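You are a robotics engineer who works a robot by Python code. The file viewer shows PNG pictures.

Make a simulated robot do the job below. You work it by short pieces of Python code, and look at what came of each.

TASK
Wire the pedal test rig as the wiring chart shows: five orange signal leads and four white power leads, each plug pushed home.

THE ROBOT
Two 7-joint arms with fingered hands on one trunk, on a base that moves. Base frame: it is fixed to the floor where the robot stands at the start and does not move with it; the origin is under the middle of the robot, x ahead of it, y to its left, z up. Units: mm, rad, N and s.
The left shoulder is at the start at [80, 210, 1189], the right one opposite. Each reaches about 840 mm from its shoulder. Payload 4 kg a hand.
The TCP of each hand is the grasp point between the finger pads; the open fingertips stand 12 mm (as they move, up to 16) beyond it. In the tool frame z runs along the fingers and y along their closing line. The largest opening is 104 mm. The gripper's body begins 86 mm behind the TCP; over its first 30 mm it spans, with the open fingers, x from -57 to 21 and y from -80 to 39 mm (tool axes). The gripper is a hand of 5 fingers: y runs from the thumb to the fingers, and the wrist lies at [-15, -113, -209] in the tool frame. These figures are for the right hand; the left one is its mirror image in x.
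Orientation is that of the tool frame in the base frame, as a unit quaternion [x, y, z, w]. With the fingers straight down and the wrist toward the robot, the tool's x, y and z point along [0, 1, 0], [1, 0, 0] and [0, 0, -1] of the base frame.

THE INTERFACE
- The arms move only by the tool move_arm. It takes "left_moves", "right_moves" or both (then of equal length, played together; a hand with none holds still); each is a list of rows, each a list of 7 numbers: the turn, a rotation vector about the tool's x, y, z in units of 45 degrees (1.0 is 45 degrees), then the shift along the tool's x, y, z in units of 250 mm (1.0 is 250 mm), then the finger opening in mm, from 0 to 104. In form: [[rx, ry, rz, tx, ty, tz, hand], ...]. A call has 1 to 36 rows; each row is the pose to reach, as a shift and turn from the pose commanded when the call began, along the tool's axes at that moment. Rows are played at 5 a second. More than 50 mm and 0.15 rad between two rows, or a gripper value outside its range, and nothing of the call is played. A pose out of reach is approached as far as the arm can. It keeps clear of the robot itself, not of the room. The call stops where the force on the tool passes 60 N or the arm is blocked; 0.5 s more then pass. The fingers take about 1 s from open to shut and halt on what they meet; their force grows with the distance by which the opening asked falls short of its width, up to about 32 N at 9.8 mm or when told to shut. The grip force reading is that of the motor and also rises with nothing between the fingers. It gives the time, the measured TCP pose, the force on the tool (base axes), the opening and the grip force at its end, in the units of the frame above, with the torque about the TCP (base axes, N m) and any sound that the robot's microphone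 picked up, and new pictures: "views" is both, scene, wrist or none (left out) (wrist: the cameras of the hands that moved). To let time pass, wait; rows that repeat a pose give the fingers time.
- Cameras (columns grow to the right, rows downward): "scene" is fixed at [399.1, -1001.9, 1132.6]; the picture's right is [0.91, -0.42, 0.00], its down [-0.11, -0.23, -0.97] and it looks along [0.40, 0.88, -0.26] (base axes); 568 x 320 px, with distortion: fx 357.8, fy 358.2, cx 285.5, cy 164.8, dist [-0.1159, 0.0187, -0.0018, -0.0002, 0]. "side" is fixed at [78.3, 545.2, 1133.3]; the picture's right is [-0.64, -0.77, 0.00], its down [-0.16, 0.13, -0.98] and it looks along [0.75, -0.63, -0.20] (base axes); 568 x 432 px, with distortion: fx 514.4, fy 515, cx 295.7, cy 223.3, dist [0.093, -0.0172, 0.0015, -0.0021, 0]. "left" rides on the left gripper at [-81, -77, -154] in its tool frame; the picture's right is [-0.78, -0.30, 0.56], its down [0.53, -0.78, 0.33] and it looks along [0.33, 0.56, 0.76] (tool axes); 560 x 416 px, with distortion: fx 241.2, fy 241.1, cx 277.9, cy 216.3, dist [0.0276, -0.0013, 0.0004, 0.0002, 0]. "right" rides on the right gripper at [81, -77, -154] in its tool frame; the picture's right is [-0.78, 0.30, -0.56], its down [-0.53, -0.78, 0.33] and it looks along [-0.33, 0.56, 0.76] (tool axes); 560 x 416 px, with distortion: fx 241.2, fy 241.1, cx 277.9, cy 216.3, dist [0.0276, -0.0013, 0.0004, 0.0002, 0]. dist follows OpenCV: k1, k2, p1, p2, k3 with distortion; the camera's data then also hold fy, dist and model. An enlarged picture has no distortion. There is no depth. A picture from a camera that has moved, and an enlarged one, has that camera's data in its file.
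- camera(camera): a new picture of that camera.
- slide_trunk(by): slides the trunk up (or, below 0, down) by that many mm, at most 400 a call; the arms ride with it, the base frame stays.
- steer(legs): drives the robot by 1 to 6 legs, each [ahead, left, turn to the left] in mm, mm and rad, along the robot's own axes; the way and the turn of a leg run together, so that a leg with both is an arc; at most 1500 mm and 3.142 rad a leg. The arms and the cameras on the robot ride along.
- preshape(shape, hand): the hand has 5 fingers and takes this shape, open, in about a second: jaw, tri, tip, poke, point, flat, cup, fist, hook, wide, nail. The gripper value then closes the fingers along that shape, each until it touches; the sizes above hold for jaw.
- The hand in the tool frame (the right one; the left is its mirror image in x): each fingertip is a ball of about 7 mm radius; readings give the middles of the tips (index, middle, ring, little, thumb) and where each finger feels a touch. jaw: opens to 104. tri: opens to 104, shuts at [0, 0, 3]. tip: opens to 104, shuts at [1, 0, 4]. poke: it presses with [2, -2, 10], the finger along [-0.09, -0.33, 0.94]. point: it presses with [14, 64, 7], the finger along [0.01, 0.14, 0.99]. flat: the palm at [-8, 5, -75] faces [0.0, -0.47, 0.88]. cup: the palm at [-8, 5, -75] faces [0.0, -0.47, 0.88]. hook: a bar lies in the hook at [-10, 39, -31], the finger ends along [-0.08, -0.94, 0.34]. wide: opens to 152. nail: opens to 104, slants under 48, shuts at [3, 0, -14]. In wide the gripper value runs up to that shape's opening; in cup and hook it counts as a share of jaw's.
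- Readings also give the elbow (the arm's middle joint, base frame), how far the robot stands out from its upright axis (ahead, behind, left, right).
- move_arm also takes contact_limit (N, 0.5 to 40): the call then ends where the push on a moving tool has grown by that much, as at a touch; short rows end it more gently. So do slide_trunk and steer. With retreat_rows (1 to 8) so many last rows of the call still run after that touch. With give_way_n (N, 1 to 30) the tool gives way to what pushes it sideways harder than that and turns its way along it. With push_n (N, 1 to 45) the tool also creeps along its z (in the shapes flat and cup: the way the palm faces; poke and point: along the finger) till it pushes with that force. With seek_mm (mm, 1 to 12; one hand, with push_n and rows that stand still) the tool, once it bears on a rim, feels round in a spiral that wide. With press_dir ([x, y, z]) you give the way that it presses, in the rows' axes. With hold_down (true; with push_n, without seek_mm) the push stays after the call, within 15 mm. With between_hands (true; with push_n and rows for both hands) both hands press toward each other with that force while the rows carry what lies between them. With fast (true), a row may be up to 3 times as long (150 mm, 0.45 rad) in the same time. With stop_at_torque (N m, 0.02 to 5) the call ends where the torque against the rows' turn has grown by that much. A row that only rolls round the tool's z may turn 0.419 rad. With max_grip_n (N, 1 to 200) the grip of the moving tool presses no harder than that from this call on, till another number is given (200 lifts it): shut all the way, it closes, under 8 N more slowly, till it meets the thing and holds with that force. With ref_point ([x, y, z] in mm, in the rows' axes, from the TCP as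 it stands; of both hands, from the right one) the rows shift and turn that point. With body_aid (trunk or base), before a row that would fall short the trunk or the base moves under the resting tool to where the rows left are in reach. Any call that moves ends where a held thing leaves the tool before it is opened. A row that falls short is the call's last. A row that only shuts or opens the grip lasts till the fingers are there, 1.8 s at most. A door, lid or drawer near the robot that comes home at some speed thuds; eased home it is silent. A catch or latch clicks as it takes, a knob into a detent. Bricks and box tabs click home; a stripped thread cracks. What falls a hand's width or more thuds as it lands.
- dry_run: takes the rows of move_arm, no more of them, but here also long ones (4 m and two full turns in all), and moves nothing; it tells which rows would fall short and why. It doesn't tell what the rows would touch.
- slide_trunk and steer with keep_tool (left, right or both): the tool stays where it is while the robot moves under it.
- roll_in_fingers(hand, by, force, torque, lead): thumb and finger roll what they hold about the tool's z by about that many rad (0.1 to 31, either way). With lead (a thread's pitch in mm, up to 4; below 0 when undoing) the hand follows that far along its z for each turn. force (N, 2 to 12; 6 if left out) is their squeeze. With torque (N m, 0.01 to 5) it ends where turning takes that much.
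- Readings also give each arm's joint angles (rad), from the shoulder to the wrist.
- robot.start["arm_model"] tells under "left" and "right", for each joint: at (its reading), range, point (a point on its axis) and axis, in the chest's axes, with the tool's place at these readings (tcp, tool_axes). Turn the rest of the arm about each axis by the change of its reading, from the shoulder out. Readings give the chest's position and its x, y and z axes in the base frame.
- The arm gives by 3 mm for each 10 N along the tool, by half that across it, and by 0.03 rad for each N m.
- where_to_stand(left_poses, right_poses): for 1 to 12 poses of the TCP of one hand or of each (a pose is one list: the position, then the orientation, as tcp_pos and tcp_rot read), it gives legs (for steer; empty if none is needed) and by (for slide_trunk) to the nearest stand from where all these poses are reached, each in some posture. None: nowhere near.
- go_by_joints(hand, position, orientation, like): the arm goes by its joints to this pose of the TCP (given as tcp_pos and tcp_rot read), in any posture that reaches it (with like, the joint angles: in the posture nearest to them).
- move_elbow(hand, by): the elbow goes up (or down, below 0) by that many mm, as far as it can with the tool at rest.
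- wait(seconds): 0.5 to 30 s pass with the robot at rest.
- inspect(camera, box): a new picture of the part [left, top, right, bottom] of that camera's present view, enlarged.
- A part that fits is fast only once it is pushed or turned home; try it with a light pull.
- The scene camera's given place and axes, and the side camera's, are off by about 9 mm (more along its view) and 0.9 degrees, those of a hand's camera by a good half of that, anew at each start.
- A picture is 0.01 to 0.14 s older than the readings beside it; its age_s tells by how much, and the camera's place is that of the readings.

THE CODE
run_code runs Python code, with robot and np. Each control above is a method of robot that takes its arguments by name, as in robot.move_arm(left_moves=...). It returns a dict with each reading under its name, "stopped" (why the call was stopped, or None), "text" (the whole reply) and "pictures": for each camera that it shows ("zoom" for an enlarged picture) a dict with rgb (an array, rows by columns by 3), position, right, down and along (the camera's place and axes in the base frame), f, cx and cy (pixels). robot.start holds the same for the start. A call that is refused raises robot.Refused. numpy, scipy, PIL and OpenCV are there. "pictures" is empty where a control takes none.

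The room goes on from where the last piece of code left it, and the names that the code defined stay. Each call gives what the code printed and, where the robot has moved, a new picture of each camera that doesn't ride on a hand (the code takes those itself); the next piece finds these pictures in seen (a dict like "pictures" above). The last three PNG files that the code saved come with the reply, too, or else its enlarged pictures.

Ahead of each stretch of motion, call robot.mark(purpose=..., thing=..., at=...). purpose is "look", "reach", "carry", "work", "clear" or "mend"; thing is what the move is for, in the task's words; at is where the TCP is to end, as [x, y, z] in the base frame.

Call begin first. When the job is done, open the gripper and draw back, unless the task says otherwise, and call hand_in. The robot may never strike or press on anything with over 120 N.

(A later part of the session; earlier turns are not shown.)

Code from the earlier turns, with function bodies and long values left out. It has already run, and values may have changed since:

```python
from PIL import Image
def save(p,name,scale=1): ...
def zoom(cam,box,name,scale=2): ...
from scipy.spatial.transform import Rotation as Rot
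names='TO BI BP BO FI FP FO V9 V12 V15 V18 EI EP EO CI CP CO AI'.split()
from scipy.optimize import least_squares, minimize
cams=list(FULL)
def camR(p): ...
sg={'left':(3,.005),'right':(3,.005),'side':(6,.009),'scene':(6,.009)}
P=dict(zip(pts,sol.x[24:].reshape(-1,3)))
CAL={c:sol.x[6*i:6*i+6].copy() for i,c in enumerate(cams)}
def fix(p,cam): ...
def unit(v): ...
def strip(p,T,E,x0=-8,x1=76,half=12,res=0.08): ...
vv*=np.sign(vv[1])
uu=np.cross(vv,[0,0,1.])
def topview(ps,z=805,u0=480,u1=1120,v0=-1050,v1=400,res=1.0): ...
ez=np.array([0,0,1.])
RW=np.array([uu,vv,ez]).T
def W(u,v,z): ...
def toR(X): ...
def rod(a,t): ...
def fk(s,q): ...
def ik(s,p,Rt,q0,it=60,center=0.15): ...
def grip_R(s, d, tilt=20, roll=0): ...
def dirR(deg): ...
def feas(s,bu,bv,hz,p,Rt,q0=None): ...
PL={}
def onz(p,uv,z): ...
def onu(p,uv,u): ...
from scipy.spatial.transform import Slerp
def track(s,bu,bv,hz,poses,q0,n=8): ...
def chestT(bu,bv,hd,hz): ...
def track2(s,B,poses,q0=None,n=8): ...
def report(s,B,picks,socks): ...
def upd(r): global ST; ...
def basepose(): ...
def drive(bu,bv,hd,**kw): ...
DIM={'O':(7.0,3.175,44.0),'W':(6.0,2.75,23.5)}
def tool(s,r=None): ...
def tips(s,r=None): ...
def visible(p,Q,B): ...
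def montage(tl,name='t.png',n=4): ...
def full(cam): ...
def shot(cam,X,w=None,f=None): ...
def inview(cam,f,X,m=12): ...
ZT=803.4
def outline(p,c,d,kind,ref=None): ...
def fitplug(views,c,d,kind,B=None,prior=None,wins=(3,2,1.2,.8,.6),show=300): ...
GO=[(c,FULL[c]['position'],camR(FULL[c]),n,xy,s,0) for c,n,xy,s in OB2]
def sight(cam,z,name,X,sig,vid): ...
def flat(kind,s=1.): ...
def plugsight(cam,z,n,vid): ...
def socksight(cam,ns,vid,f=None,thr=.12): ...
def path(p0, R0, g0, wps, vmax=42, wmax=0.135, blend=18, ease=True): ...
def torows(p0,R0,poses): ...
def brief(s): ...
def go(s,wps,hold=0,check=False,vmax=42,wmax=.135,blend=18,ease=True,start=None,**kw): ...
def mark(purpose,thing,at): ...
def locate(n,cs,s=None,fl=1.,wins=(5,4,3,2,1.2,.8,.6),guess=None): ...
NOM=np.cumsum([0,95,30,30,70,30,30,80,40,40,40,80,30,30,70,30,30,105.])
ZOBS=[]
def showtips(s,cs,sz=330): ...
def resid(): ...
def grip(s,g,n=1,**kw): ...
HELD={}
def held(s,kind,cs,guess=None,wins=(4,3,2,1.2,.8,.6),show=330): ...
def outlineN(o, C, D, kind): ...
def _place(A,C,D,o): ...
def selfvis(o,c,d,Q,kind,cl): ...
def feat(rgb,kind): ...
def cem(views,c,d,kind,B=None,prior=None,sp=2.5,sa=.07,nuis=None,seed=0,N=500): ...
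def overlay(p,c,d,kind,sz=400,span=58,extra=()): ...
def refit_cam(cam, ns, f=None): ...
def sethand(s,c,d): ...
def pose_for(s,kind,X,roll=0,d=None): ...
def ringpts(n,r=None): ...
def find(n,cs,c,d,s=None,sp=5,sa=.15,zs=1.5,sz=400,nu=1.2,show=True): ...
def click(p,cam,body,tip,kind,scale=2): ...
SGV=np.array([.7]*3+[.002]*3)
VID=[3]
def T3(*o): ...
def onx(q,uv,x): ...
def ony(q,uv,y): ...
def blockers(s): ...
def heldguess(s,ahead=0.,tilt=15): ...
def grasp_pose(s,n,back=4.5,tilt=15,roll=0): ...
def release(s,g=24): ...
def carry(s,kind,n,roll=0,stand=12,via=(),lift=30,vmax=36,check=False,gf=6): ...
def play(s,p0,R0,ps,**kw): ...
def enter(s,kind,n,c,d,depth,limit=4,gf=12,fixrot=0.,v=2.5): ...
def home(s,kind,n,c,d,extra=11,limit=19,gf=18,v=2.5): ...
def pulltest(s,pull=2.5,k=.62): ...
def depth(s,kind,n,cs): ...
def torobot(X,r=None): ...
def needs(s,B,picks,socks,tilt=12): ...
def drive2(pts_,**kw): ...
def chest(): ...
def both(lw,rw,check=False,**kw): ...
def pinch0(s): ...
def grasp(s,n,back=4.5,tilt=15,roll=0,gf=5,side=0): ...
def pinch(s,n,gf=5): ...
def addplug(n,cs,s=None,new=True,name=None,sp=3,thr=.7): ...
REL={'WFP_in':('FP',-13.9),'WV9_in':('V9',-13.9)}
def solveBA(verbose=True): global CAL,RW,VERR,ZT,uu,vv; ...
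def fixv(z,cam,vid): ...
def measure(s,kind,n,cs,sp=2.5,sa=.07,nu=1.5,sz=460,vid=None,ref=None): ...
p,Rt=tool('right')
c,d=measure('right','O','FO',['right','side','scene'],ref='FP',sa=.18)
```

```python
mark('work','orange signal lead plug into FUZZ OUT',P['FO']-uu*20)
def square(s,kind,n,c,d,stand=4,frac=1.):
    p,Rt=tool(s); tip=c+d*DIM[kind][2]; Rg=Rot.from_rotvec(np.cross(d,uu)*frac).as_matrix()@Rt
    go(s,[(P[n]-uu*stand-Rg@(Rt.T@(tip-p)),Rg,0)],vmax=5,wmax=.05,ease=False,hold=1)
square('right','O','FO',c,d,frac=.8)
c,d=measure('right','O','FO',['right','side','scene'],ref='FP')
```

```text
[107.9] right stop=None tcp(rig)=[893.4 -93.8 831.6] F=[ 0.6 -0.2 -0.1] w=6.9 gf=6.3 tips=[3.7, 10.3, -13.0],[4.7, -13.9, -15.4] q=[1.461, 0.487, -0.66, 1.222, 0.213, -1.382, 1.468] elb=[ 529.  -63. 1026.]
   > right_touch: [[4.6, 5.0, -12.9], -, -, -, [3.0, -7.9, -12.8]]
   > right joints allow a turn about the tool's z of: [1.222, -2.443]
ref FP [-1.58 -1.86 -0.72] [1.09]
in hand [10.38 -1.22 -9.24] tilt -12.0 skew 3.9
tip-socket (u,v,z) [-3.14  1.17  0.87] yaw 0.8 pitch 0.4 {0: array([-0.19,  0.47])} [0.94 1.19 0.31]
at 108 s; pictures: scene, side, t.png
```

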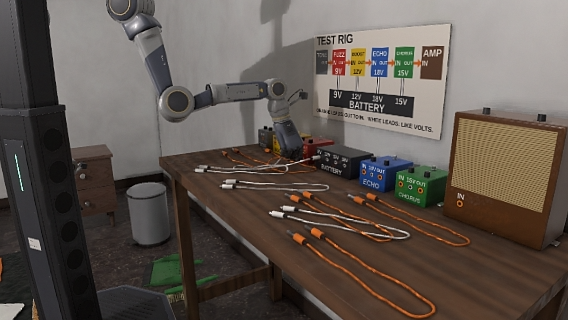

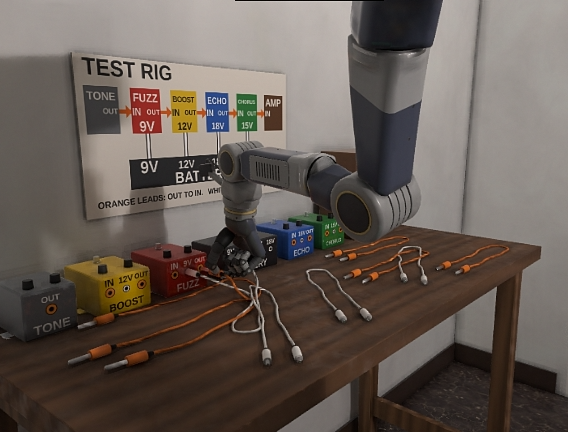

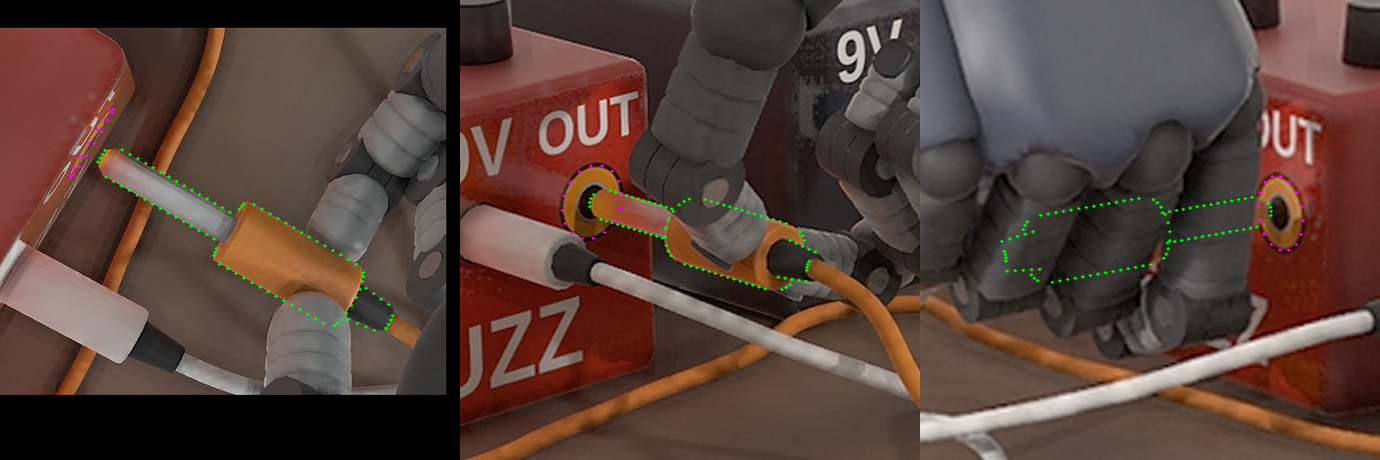

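```python
def enter(s,kind,n,c,d,depth,limit=3.5,fixrot=0.,v=2.5):
    p,Rt=tool(s); tip=c+d*DIM[kind][2]; e=toR(tip-P[n]); Rg=Rot.from_rotvec(np.cross(d,uu)*fixrot).as_matrix()@Rt
    at=lambda X: X-Rg@(Rt.T@(tip-p))
    u1=max(e[0],-2.5) if np.hypot(e[1],e[2])<2.5 else max(e[0],-4)
    ps=path(p,Rt,0,[(at(P[n]+uu*u1),Rg,0)],vmax=4,wmax=.04,ease=False)+path(at(P[n]+uu*u1),Rg,0,[(at(P[n]+uu*3),Rg,0)],vmax=2.2,ease=False)
    ps+=path(ps[-1][0],Rg,0,[(at(P[n]+uu*depth),Rg,0)],vmax=v,ease=False)
    play(s,p,Rt,ps,contact_limit=limit); print('advanced',toR(tool(s)[0]-p))
enter('right','O','FO',c,d,29,v=4)
c,d=measure('right','O','FO',['right','side','scene'],ref='FP')
```

```text
[110.2] right stop=stopped in row 9 (right hand): the force on the tool changed by as much as was asked; the commanded pose now lies on the row's line, as far along as the tool got tcp(rig)=[908.  -96.1 828.4] F=[-1.8  0.9  0.1] w=7.5 gf=5.5 tips=[2.7, 9.8, -12.7],[3.5, -14.6, -14.6] q=[1.419, 0.536, -0.646, 1.148, 0.23, -1.356, 1.482] elb=[ 542.  -67. 1037.]
   > right_touch: [[4.1, 4.7, -13.3], -, -, -, [2.7, -8.0, -14.1]]
   > right joints allow a turn about the tool's z of: [1.222, -2.269]
   > stopped in row 9 (right hand): the force on the tool changed by as much as was asked; the commanded pose now lies on the row's line, as far along as the tool got
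advanced [14.63 -2.26 -3.2 ]
ref FP [-1.62 -1.68 -0.26] [1.12]
in hand [  9.92  -2.75 -10.42] tilt -11.5 skew 2.8
tip-socket (u,v,z) [10.62  0.13  0.19] yaw 1.4 pitch 1.5 {0: array([-0.04,  0.1 ])} [0.83 1.07 0.  ]
at 110 s; pictures: scene, side, t.png
```

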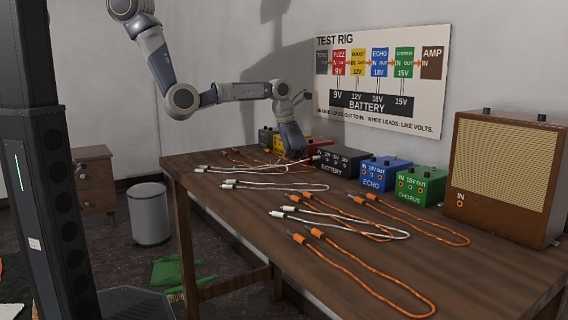

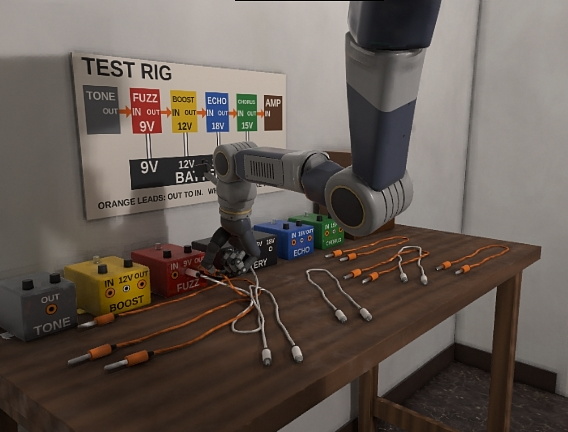

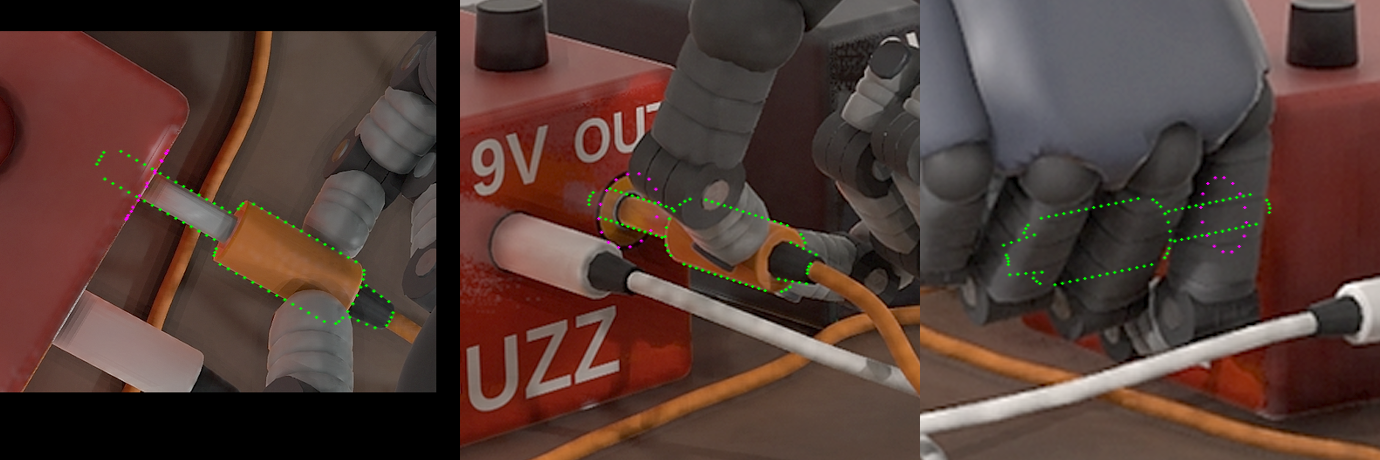

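```python
sn=home('right','O','FO',c,d,gf=15,v=3.5)
c,d=measure('right','O','FO',['right','side','scene'],ref='FP')
```

```text
lateral [0.   1.12 1.18] remaining 19.4
[112.5] right stop=None tcp(rig)=[931.4 -93.7 830.2] F=[-14.9  -0.    1.5] w=7.4 gf=15.2 tips=[3.3, 9.6, -13.9],[0.0, -12.8, -16.0] q=[1.34, 0.621, -0.625, 1.023, 0.258, -1.326, 1.51] elb=[ 566.  -74. 1046.]
   > right_touch: [[4.6, 6.5, -13.3], -, -, -, [-0.9, -7.4, -14.2]]
   > right joints allow a turn about the tool's z of: [0.873, -2.094]
   > heard: snap
advanced [23.38  2.41  1.8 ]
ref FP [-6.26 -1.47  1.01] [0.91]
in hand [  4.89  -0.88 -10.04] tilt -16.7 skew 5.8
tip-socket (u,v,z) [29.25  1.22 -5.28] yaw 1.3 pitch -4.8 {0: array([-0.05,  0.06])} [0.3  0.61 0.28]
at 112 s; pictures: scene, side, t.png
```

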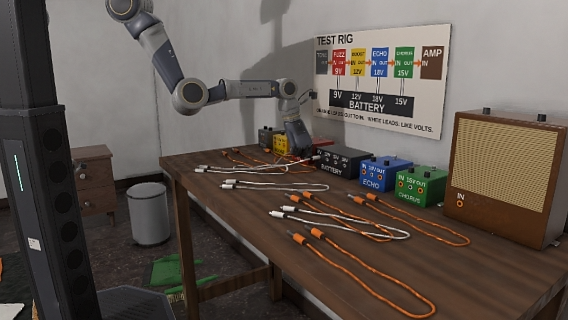

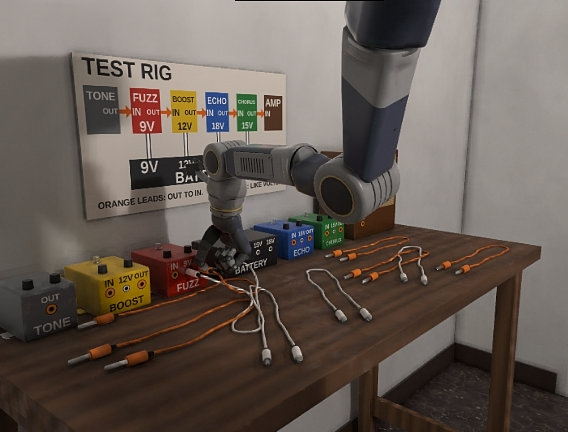

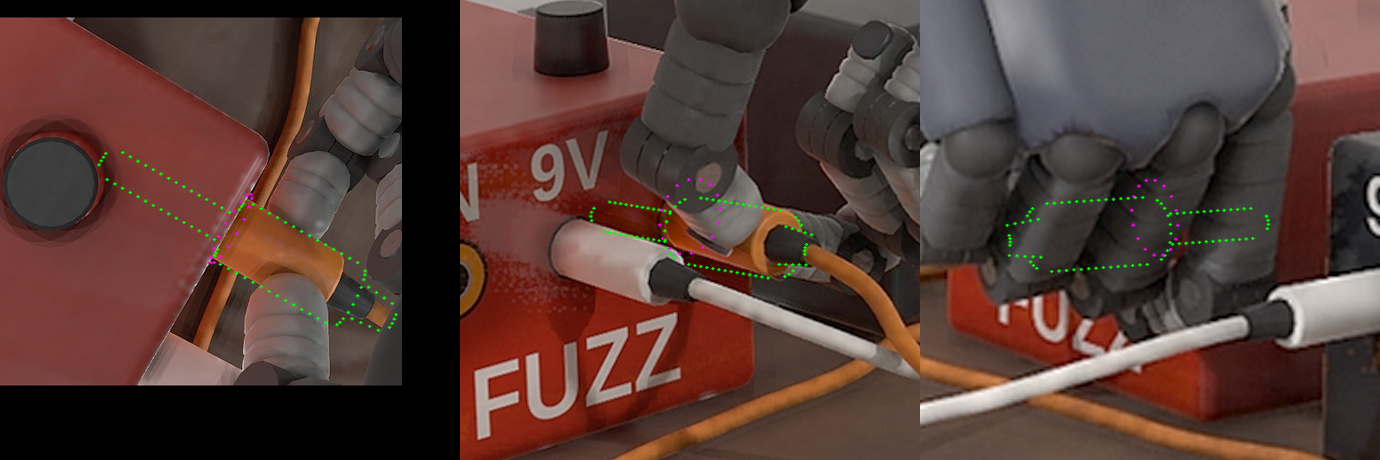

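```python
_vis0=visible
def visible(p,Q,B):
    ok=_vis0(p,Q,B); U0=P['FP']@uu; qu=Q@uu; ok&=qu<U0-.6; o=p['position']; ou=o@uu
    if ou>U0-2:
        t=(U0-1-qu)/np.maximum(ou-qu,1e-6); ok&=(Q[:,2]+t*(o[2]-Q[:,2]))>873
    return ok
def seat(n,cs,s=None,sz=330,show=True):
    kind='O' if n[1] in 'IO' else 'W'; c=P[n]-uu*14.5; vs_=[]; nuis=[]
    for cam in cs:
        f=full(cam)
        if inview(cam,f,c): vs_.append(fix(shot(cam,c,f=f),cam)); nuis.append(2 if cam in('left','right') else 0)
    pr=lambda C,D:(((C-c)@vv/.25)**2+((C-c)[:,2]/.25)**2+(D@vv/.012)**2+(D[:,2]/.012)**2)*4
    c2,d2,nn,per=cem(vs_,c,uu,kind,B=blockers(s) if s else None,prior=pr,sp=2,sa=.01,nuis=nuis); gap=(P[n]-c2)@uu-14; print(n,'gap',round(gap,2),toR(c2-P[n])[1:],per)
    t=[overlay(z,c2-(10*uu if 0 else 0),d2,kind,sz,span=70 if kind=='W' else 68,extra=[ringpts(n)]) for z in vs_]
    if show: montage(t,n=3)
    return gap,t
pulltest('right',pull=3.5); gap,_=seat('FO',['side'],'right',sz=500)
```

```text
[113.5] right stop=None tcp(rig)=[928.6 -94.6 830.3] F=[-0.2  0.5 -0.4] w=6.9 gf=15.5 tips=[3.7, 10.2, -14.2],[2.0, -12.3, -15.1] q=[1.356, 0.6, -0.625, 1.058, 0.251, -1.33, 1.501] elb=[ 563.  -71. 1044.]
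   > right_touch: [[4.4, 5.1, -13.5], -, -, -, [0.9, -7.9, -13.7]]
   > right joints allow a turn about the tool's z of: [1.047, -2.269]
FO gap 0.16 [ 0. -0.] [1.15]
at 113 s; pictures: scene, side, t.png
```

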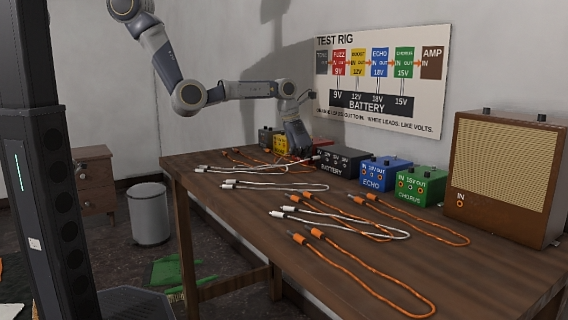

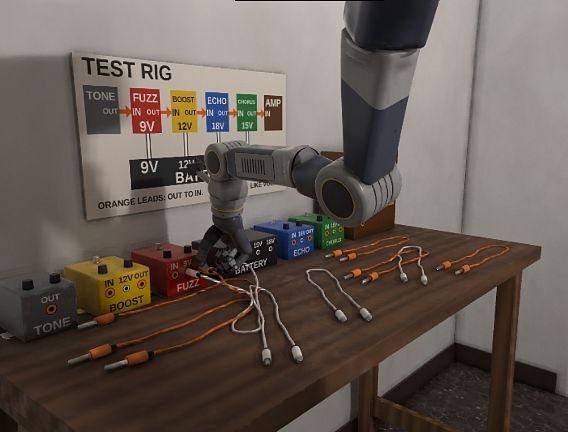

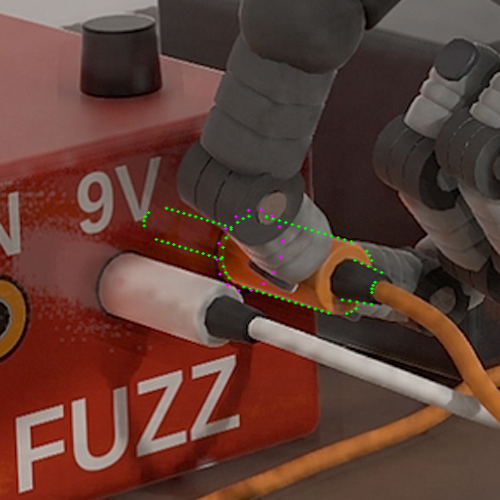

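```python
p,Rt=tool('right'); go('right',[(p-uu*3,Rt,0)],vmax=4,ease=False,hold=1); gap,_=seat('FO',['side'],'right',show=False)
def letgo(s,thing,g=24):
    p,Rt=tool(s); mark('clear',thing,p-Rt[:,2]*28); grip(s,g); p,Rt=tool(s); return (p-Rt[:,2]*24+ez*6-uu*6,Rt,g)
def mix(Ra,Rb,f): return Slerp([0,1],Rot.from_matrix([Ra,Rb]))(f).as_matrix()
t=find('O1a',['side','scene'],*PL['O1a'],sp=3,sa=.06,show=False)
A=letgo('right','orange signal lead plug')
c,d=PL['O1a']; Rk=grip_R('right',vv,15,-8); Xi=c+vv*3+uu*15.5; Xi[2]=ZT+9.5; pk=Xi-Rk@np.array([0,57.5,2.2]); print(toR(pk))
mark('reach','orange signal lead plug',pk)
go('right',[A,(W(868,20,885),mix(A[1],Rk,.7),70),(pk-uu*10+ez*42,Rk,104),(pk-uu*2+ez*22,Rk,104)],blend=10,hold=1)
t=find('O1a',['right'],*PL['O1a'],'right',zs=.5,sp=2.5,sa=.05,show=False); print(toR(tips('right')))
save(shot('side',c+ez*15,110),'a.png',2); save(shot('right',c,130),'r.png',2)
```

```text
[113.9] right stop=None tcp(rig)=[928.2 -93.9 829. ] F=[ 5.6 -0.8 -0.5] w=6.8 gf=15.2 tips=[3.7, 10.2, -14.2],[3.4, -13.0, -15.1] q=[1.361, 0.59, -0.627, 1.073, 0.246, -1.335, 1.499] elb=[ 562.  -69. 1042.]
   > right_touch: [[3.9, 5.1, -12.8], -, -, -, [2.0, -7.9, -13.5]]
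   > right joints allow a turn about the tool's z of: [1.047, -2.269]
FO gap -0.79 [ 0.02 -0.03] [1.14]
O1a [930.52 114.21 806.83] yaw 90.0 pitch 0.8 moved [2.56 1.22 0.02] {} [0.84 1.07]
[115.8] right stop=None tcp(rig)=[926.9 -93.7 831.2] F=[-0.2  0.5  0.7] w=23.6 gf=0.1 tips=[1.9, 18.8, -13.0],[2.3, -20.3, -14.2] q=[1.36, 0.593, -0.625, 1.068, 0.248, -1.337, 1.499] elb=[ 562.  -69. 1042.]
   > right joints allow a turn about the tool's z of: [1.047, -2.269]
[889.37 116.64 819.46]
[119.2] right stop=None tcp(rig)=[886.4 114.5 839.3] F=[ 0.2 -0.8  1.2] w=101.0 gf=0.0 tips=[1.2, 55.7, 2.8],[0.3, -59.9, 1.7] q=[1.374, 0.38, -0.977, 1.405, 0.382, -1.061, 0.368] elb=[ 513.  -40. 1017.]
   > right joints allow a turn about the tool's z of: [2.269, -1.92]
O1a [929.15 114.19 806.58] yaw 89.2 pitch -0.1 moved [-1.37 -0.03 -0.25] {} [1.23]
[[941.34 116.05 829.62]
 [887.98  94.49 883.19]
 [886.34  75.8  887.54]
 [884.18  63.54 890.78]
 [826.84 115.5  845.6 ]]
at 119 s; pictures: scene, side, a.png, r.png
```

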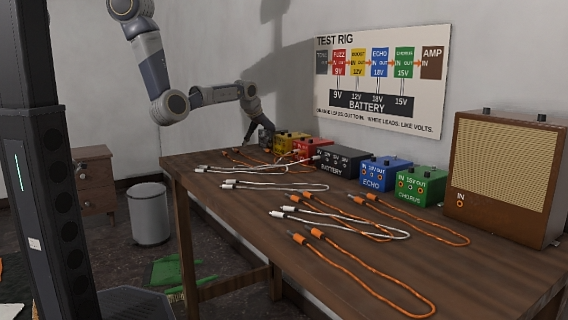

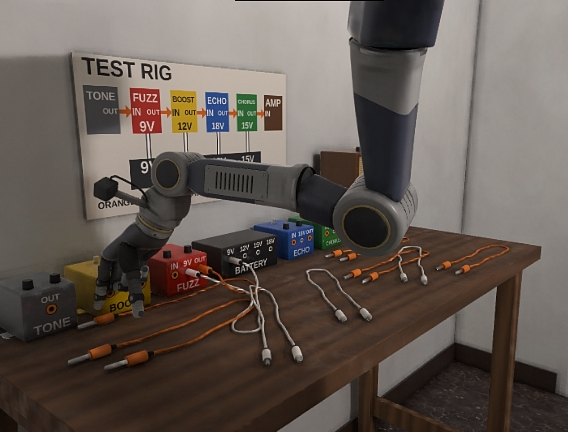

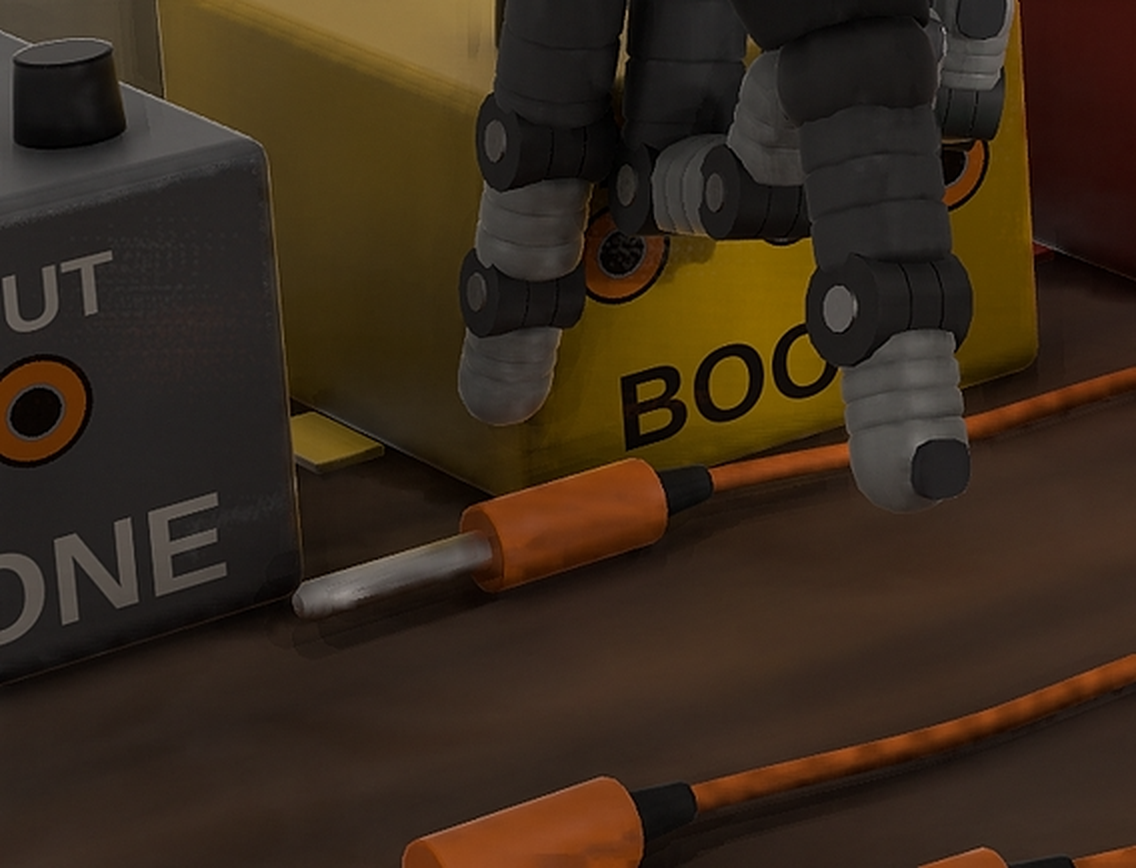

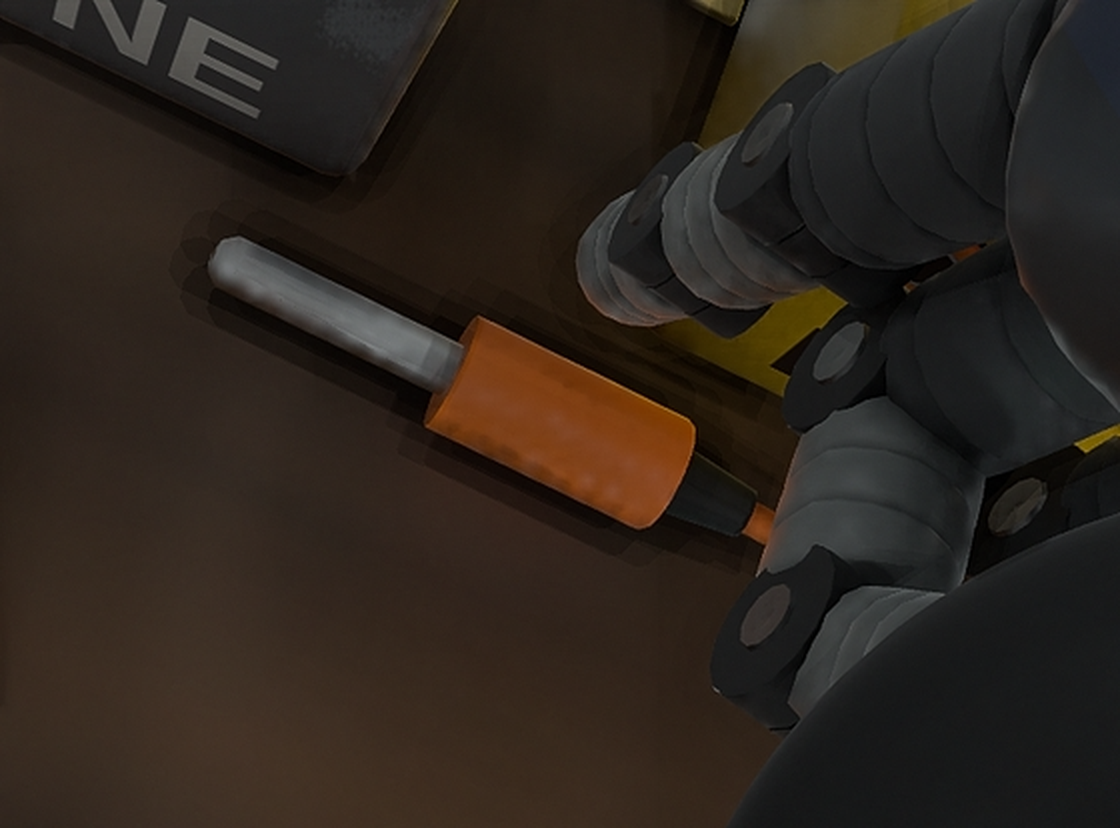

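```python
p,Rt=tool('right'); c,d=PL['O1a']; Xi=c+vv*2.5+uu*15.5; Xi[2]=ZT+10; sh=Xi-tips('right')[0]; print(toR(sh))
mark('work','orange signal lead plug drawn clear of BOOST',p+sh-uu*52)
ps=path(p,Rt,104,[(p+sh+ez*10,Rt,104),(p+sh,Rt,104)],vmax=5,blend=2,ease=False)+path(p+sh,Rt,104,[(p+sh-uu*52-vv*1,Rt,104)],vmax=5,ease=False)
play('right',p,Rt,ps,contact_limit=4); print(toR(tips('right')[0]))
t=find('O1a',['right','side'],c-uu*50,d,'right',zs=.5,sp=6,sa=.25); save(full('right'),'r.png',2)
```

```text
[  3.31   0.64 -19.78]
[122.9] right stop=None tcp(rig)=[837.  115.5 821.9] F=[ 0.1  0.6 -0.3] w=101.1 gf=0.0 tips=[1.2, 55.7, 2.8],[0.3, -59.9, 1.7] q=[1.52, 0.136, -0.972, 1.539, 0.26, -1.068, 0.22] elb=[ 451.    1. 1002.]
   > right joints allow a turn about the tool's z of: [2.967, -2.618]
[891.88 116.98 812.2 ]
O1a [882.36 102.92 806.49] yaw 104.7 pitch 0.6 moved [  3.21 -11.27  -0.09] {0: array([0.93, 0.89])} [1.25 0.88]
at 123 s; pictures: scene, side, t.png, r.png
```

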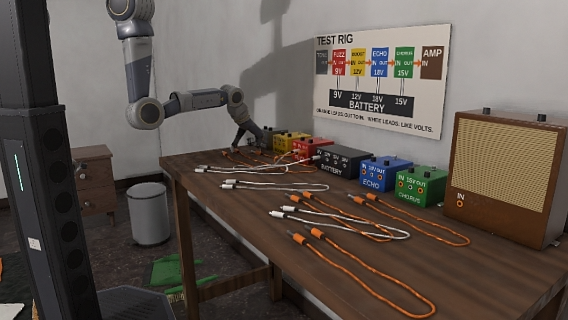

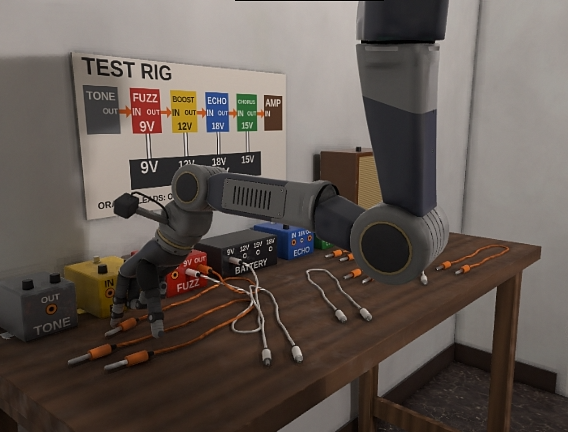

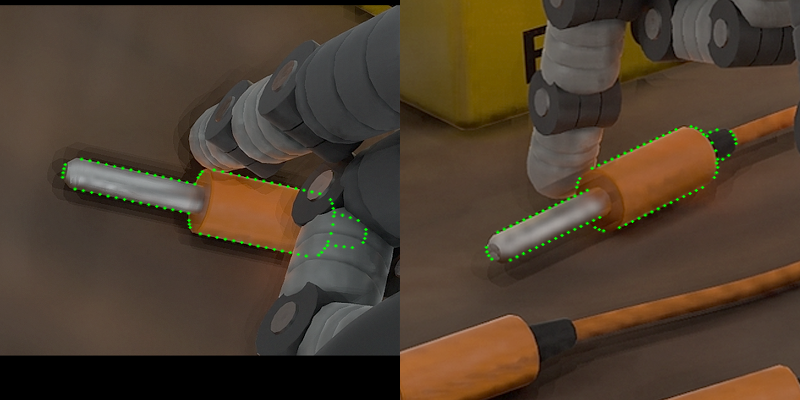

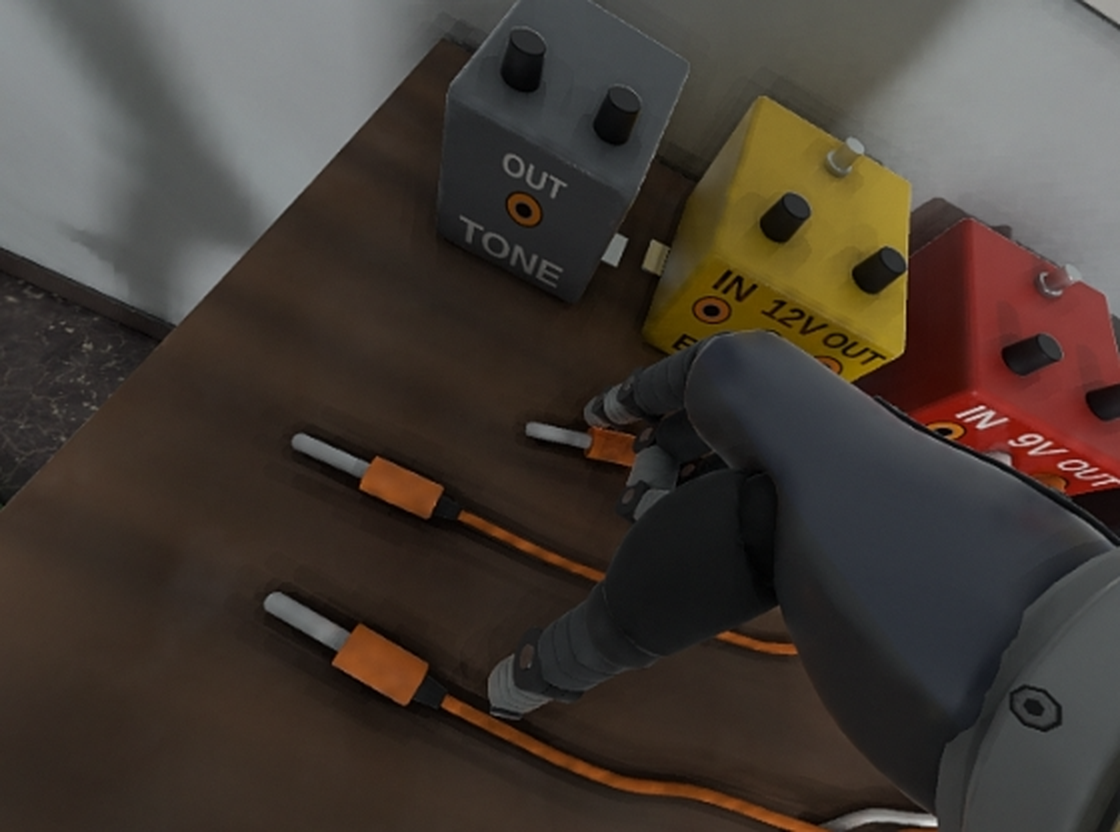

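```python
def hover(s,n,via=(),h=27,g=24,check=False,**kw):
    pg,Rg=grasp_pose(s,n); wps=list(via)+[(pg+ez*h,Rg,g)]
    if check: return go(s,wps,check=True,blend=10)
    go(s,wps,blend=10,hold=1,**kw); return find(n,[s],*PL[n],s,zs=.5,sp=2.5,sa=.06,show=False)
p,Rt=tool('right'); pg,Rg=grasp_pose('right','O1a'); mark('reach','orange signal lead plug',pg)
t=hover('right','O1a',via=[(p+ez*12+uu*8,Rt,95)],h=30); montage(t,'t0.png')
ok=grasp('right','O1a',back=4,gf=6)
if ok:
    mark('carry','orange signal lead plug',P['BI']-uu*60)
    carry('right','O','BI',roll=-15,stand=10,gf=6)
    c,d=measure('right','O','BI',['right','side','scene'],sa=.1)
```

```text
[124.6] right stop=None tcp(rig)=[884.6  99.3 823.4] F=[-0.  -0.1  0.1] w=30.2 gf=0.0 tips=[2.2, 20.0, -14.6],[0.8, -24.2, -14.6] q=[1.529, 0.353, -1.023, 1.339, 0.656, -0.923, -0.155] elb=[ 493.  -45. 1015.]
   > right joints allow a turn about the tool's z of: [2.618, -1.745]
O1a [884.8  104.4  806.62] yaw 102.8 pitch -0.2 moved [2.45 1.48 0.13] {} [1.12]
[126.8] right stop=stopped in row 8 (right hand): the force on the tool changed by as much as was asked; the commanded pose now lies on the row's line, as far along as the tool got tcp(rig)=[886.1 103.  793.3] F=[-1.1 -0.  -0.6] w=23.6 gf=0.0 tips=[1.7, 19.1, -14.0],[1.8, -20.0, -15.5] q=[1.492, 0.33, -1.012, 1.253, 0.632, -0.824, -0.15] elb=[ 495.  -41. 1013.]
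   > right joints allow a turn about the tool's z of: [2.443, -1.571]
   > stopped in row 8 (right hand): the force on the tool changed by as much as was asked; the commanded pose now lies on the row's line, as far along as the tool got
touch at [-0.45  1.68  0.03]
[128.7] right stop=None tcp(rig)=[886.  102.8 792.8] F=[0.7 0.2 3.9] w=9.3 gf=5.9 tips=[3.4, 11.1, -14.1],[2.5, -13.5, -16.1] q=[1.491, 0.332, -1.011, 1.248, 0.635, -0.817, -0.154] elb=[ 495.  -41. 1013.]
   > right_touch: [[1.2, 7.1, -13.5], -, -, -, [2.3, -8.0, -13.9]]
   > right joints allow a turn about the tool's z of: [2.443, -1.571]
guess (array([  5.  ,  -1.  , -11.68]), array([0.97, 0.  , 0.26]))
[133.0] right stop=None tcp(rig)=[892.2  93.9 827.6] F=[ 0.1 -0.   0.2] w=8.2 gf=6.0 tips=[3.3, 11.5, -12.6],[2.9, -14.1, -15.0] q=[0.876, 0.475, -0.754, 1.223, -0.133, -1.588, 2.197] elb=[ 567.   -0. 1027.]
   > right_touch: [[3.8, 6.3, -13.7], -, -, -, [3.1, -8.4, -13.3]]
   > right joints allow a turn about the tool's z of: [1.396, -1.396]
in hand [  4.23  -1.52 -12.09] tilt -15.3 skew -1.7
tip-socket (u,v,z) [-11.44   1.8   -1.29] yaw 1.7 pitch 0.1 {0: array([ 0.28, -1.11])} [0.96 0.77 0.95]
at 133 s; pictures: scene, side, t0.png, t.png
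```

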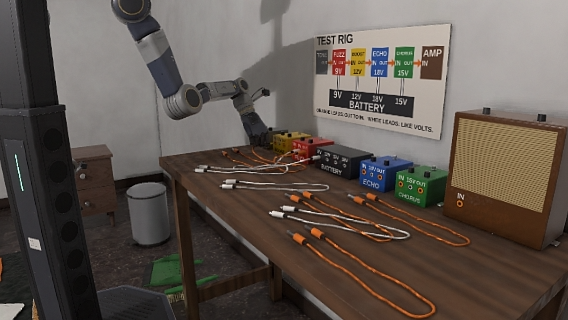

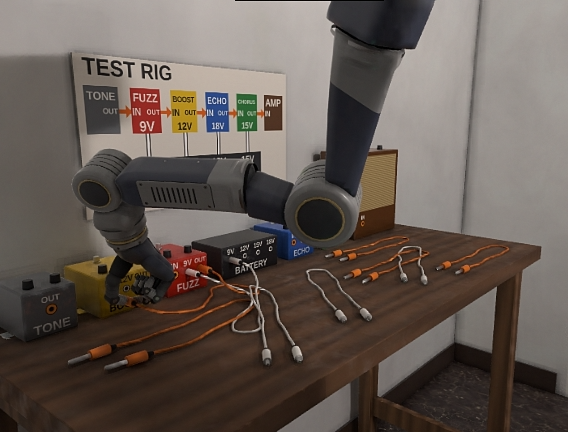

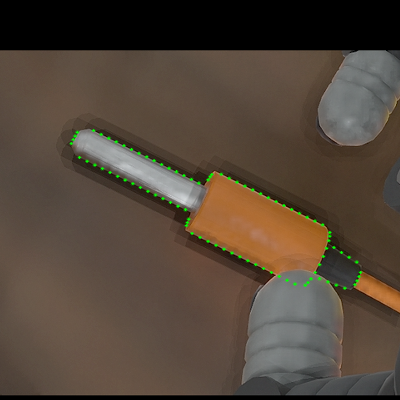

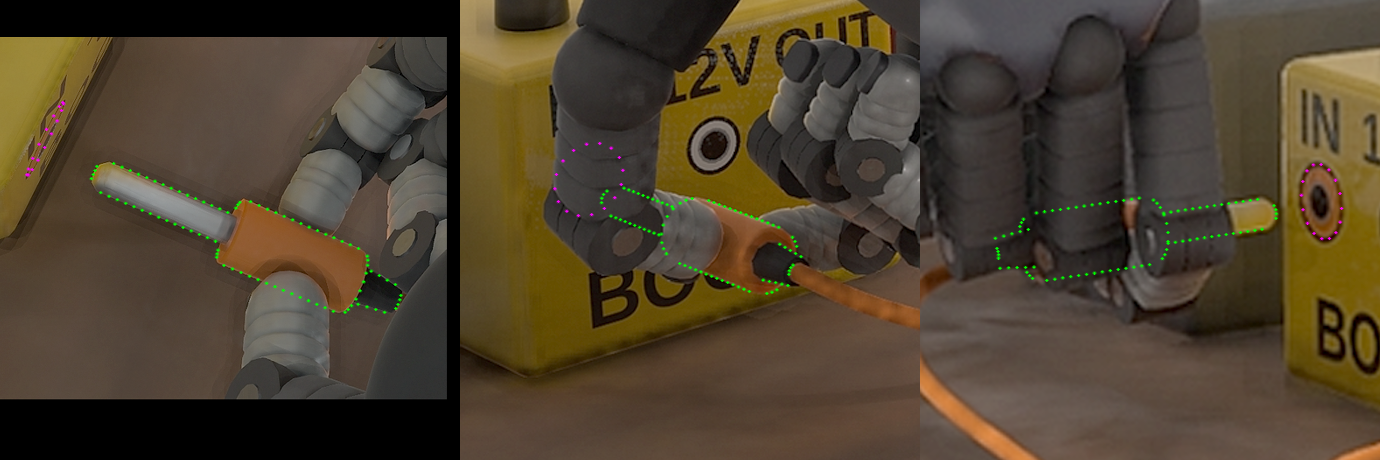

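```python
def insert(s,kind,n,c,d,cs,ref=None,thing='',fixrot=.8):
    mark('work',thing,P[n]-uu*18)
    enter(s,kind,n,c,d,29 if kind=='O' else 9,v=4 if kind=='O' else 2.5,fixrot=fixrot)
    c,d=measure(s,kind,n,cs,ref=ref); e=toR(c+d*DIM[kind][2]-P[n]); Image.open('t.png').save('t0.png')
    if e[0]<(4 if kind=='O' else 1.8) or np.hypot(e[1],e[2])>2.5: print('NOT ENTERED'); return False,c,d
    return home(s,kind,n,c,d,gf=15 if kind=='O' else 17,v=3.5 if kind=='O' else 2.5),c,d
sn,c,d=insert('right','O','BI',c,d,['right','side','scene'],thing='orange signal lead plug into BOOST IN')
if sn: pulltest('right',pull=3,k=.74)
gap,_=seat('BI',['side','scene'],'right',sz=460)
```

```text
[135.6] right stop=stopped in row 11 (right hand): the force on the tool changed by as much as was asked; the commanded pose now lies on the row's line, as far along as the tool got tcp(rig)=[916.1  91.9 830. ] F=[ 0.2  0.3 -0.7] w=8.2 gf=5.2 tips=[3.3, 11.5, -12.6],[2.9, -14.1, -15.0] q=[0.826, 0.557, -0.719, 1.115, -0.096, -1.567, 2.213] elb=[ 587.    0. 1037.]
   > right_touch: [[2.4, 6.0, -12.4], -, -, -, [3.4, -7.5, -14.3]]
   > right joints allow a turn about the tool's z of: [1.396, -4.712]
   > stopped in row 11 (right hand): the force on the tool changed by as much as was asked; the commanded pose now lies on the row's line, as far along as the tool got
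advanced [23.9  -1.93  2.4 ]
in hand [  3.66  -2.02 -10.65] tilt -17.4 skew -0.8
tip-socket (u,v,z) [12.28 -0.45 -2.13] yaw 0.1 pitch -2.4 {0: array([ 1.02, -0.26])} [1.07 0.68 0.12]
lateral [0.   0.54 0.25] remaining 17.7
[137.8] right stop=None tcp(rig)=[937.4  92.7 828.5] F=[-12.3  -1.8   1.1] w=7.7 gf=14.9 tips=[4.2, 10.5, -13.2],[-1.0, -13.2, -15.6] q=[0.777, 0.637, -0.691, 0.986, -0.059, -1.527, 2.215] elb=[ 610.    7. 1052.]
   > right_touch: [[2.7, 6.0, -14.0], -, -, -, [0.7, -7.3, -14.9]]
   > right joints allow a turn about the tool's z of: [1.396, -4.014]
   > heard: snap
advanced [21.29  0.72 -1.5 ]
[138.6] right stop=None tcp(rig)=[935.1  92.9 828.3] F=[ 3.2 -1.1 -0.1] w=7.1 gf=16.0 tips=[4.1, 9.0, -13.5],[1.8, -12.5, -16.1] q=[0.791, 0.611, -0.695, 1.031, -0.075, -1.534, 2.213] elb=[ 603.    6. 1047.]
   > right_touch: [[4.6, 5.0, -13.4], -, -, -, [1.6, -7.4, -15.6]]
   > right joints allow a turn about the tool's z of: [1.396, -2.094]
BI gap -1.04 [ 0.05 -0.07] [0.6 0. ]
at 139 s; pictures: scene, side, t0.png, t.png
```

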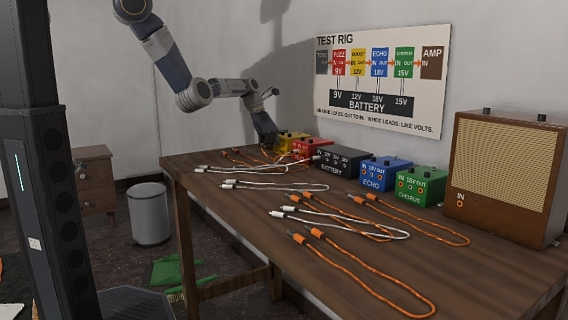

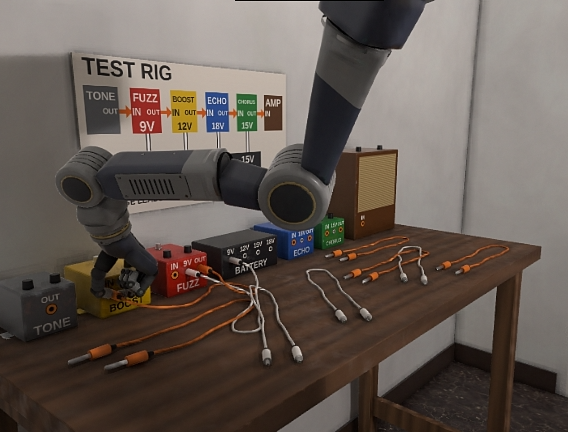

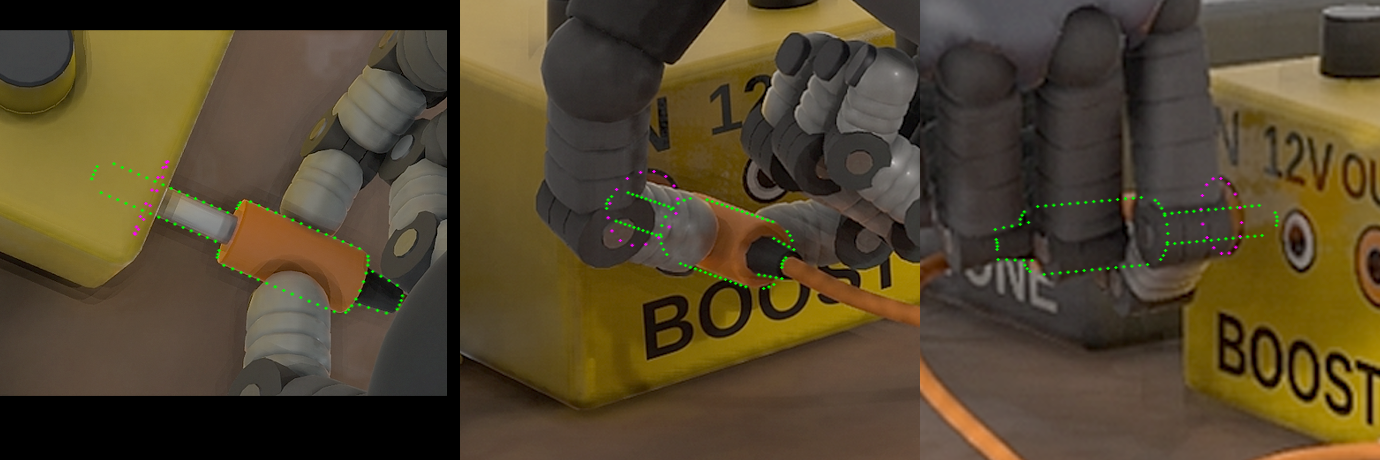

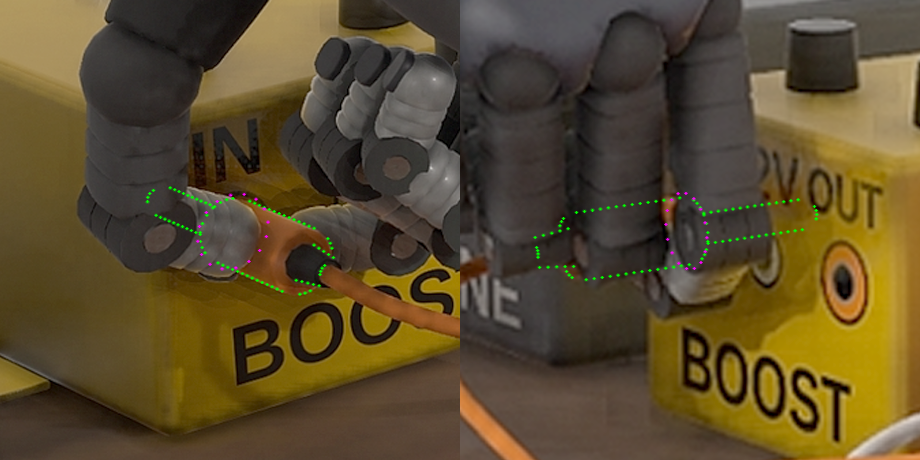

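```python
t=find('O2b',['side','scene'],*PL['O2b'],sp=3,sa=.08,show=False)
A=letgo('right','orange signal lead plug'); pg,Rg=grasp_pose('right','O2b'); mark('reach','orange signal lead plug',pg)
t+=hover('right','O2b',via=[A,((A[0]+pg)/2+ez*40,mix(A[1],Rg,.6),24)])
g,t2=seat('BI',['side','scene'],show=False,sz=400); montage(t+t2,n=3)
zoom('side',[30,240,310,400],'s3'); save(full('right'),'r.png',2)
```

```text
O2b [768.05 158.02 806.82] yaw 82.5 pitch 0.4 moved [-1.42  0.92 -0.18] {} [0.95 0.99]
[140.1] right stop=None tcp(rig)=[932.9  93.4 828.3] F=[-0.2  0.2 -0.5] w=24.7 gf=0.1 tips=[3.4, 20.3, -13.4],[1.8, -20.4, -14.9] q=[0.789, 0.607, -0.696, 1.031, -0.075, -1.538, 2.213] elb=[ 602.    8. 1044.]
   > right joints allow a turn about the tool's z of: [1.396, -2.094]
[143.6] right stop=None tcp(rig)=[770.4 154.2 822.1] F=[-1.2  0.2 -0.6] w=24.0 gf=0.2 tips=[3.0, 20.7, -13.7],[1.8, -20.4, -14.9] q=[1.251, -0.321, -0.637, 1.765, -0.073, -0.817, 0.241] elb=[ 346.   82. 1020.]
   > right joints allow a turn about the tool's z of: [0.698, -3.665]
O2b [766.16 157.4  806.67] yaw 82.1 pitch 0.2 moved [-1.89 -0.62 -0.15] {} [1.25]
BI gap -0.2 [ 0.22 -0.07] [0.63 1.08]
at 144 s; pictures: scene, side, t.png, s3.png, r.png
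```

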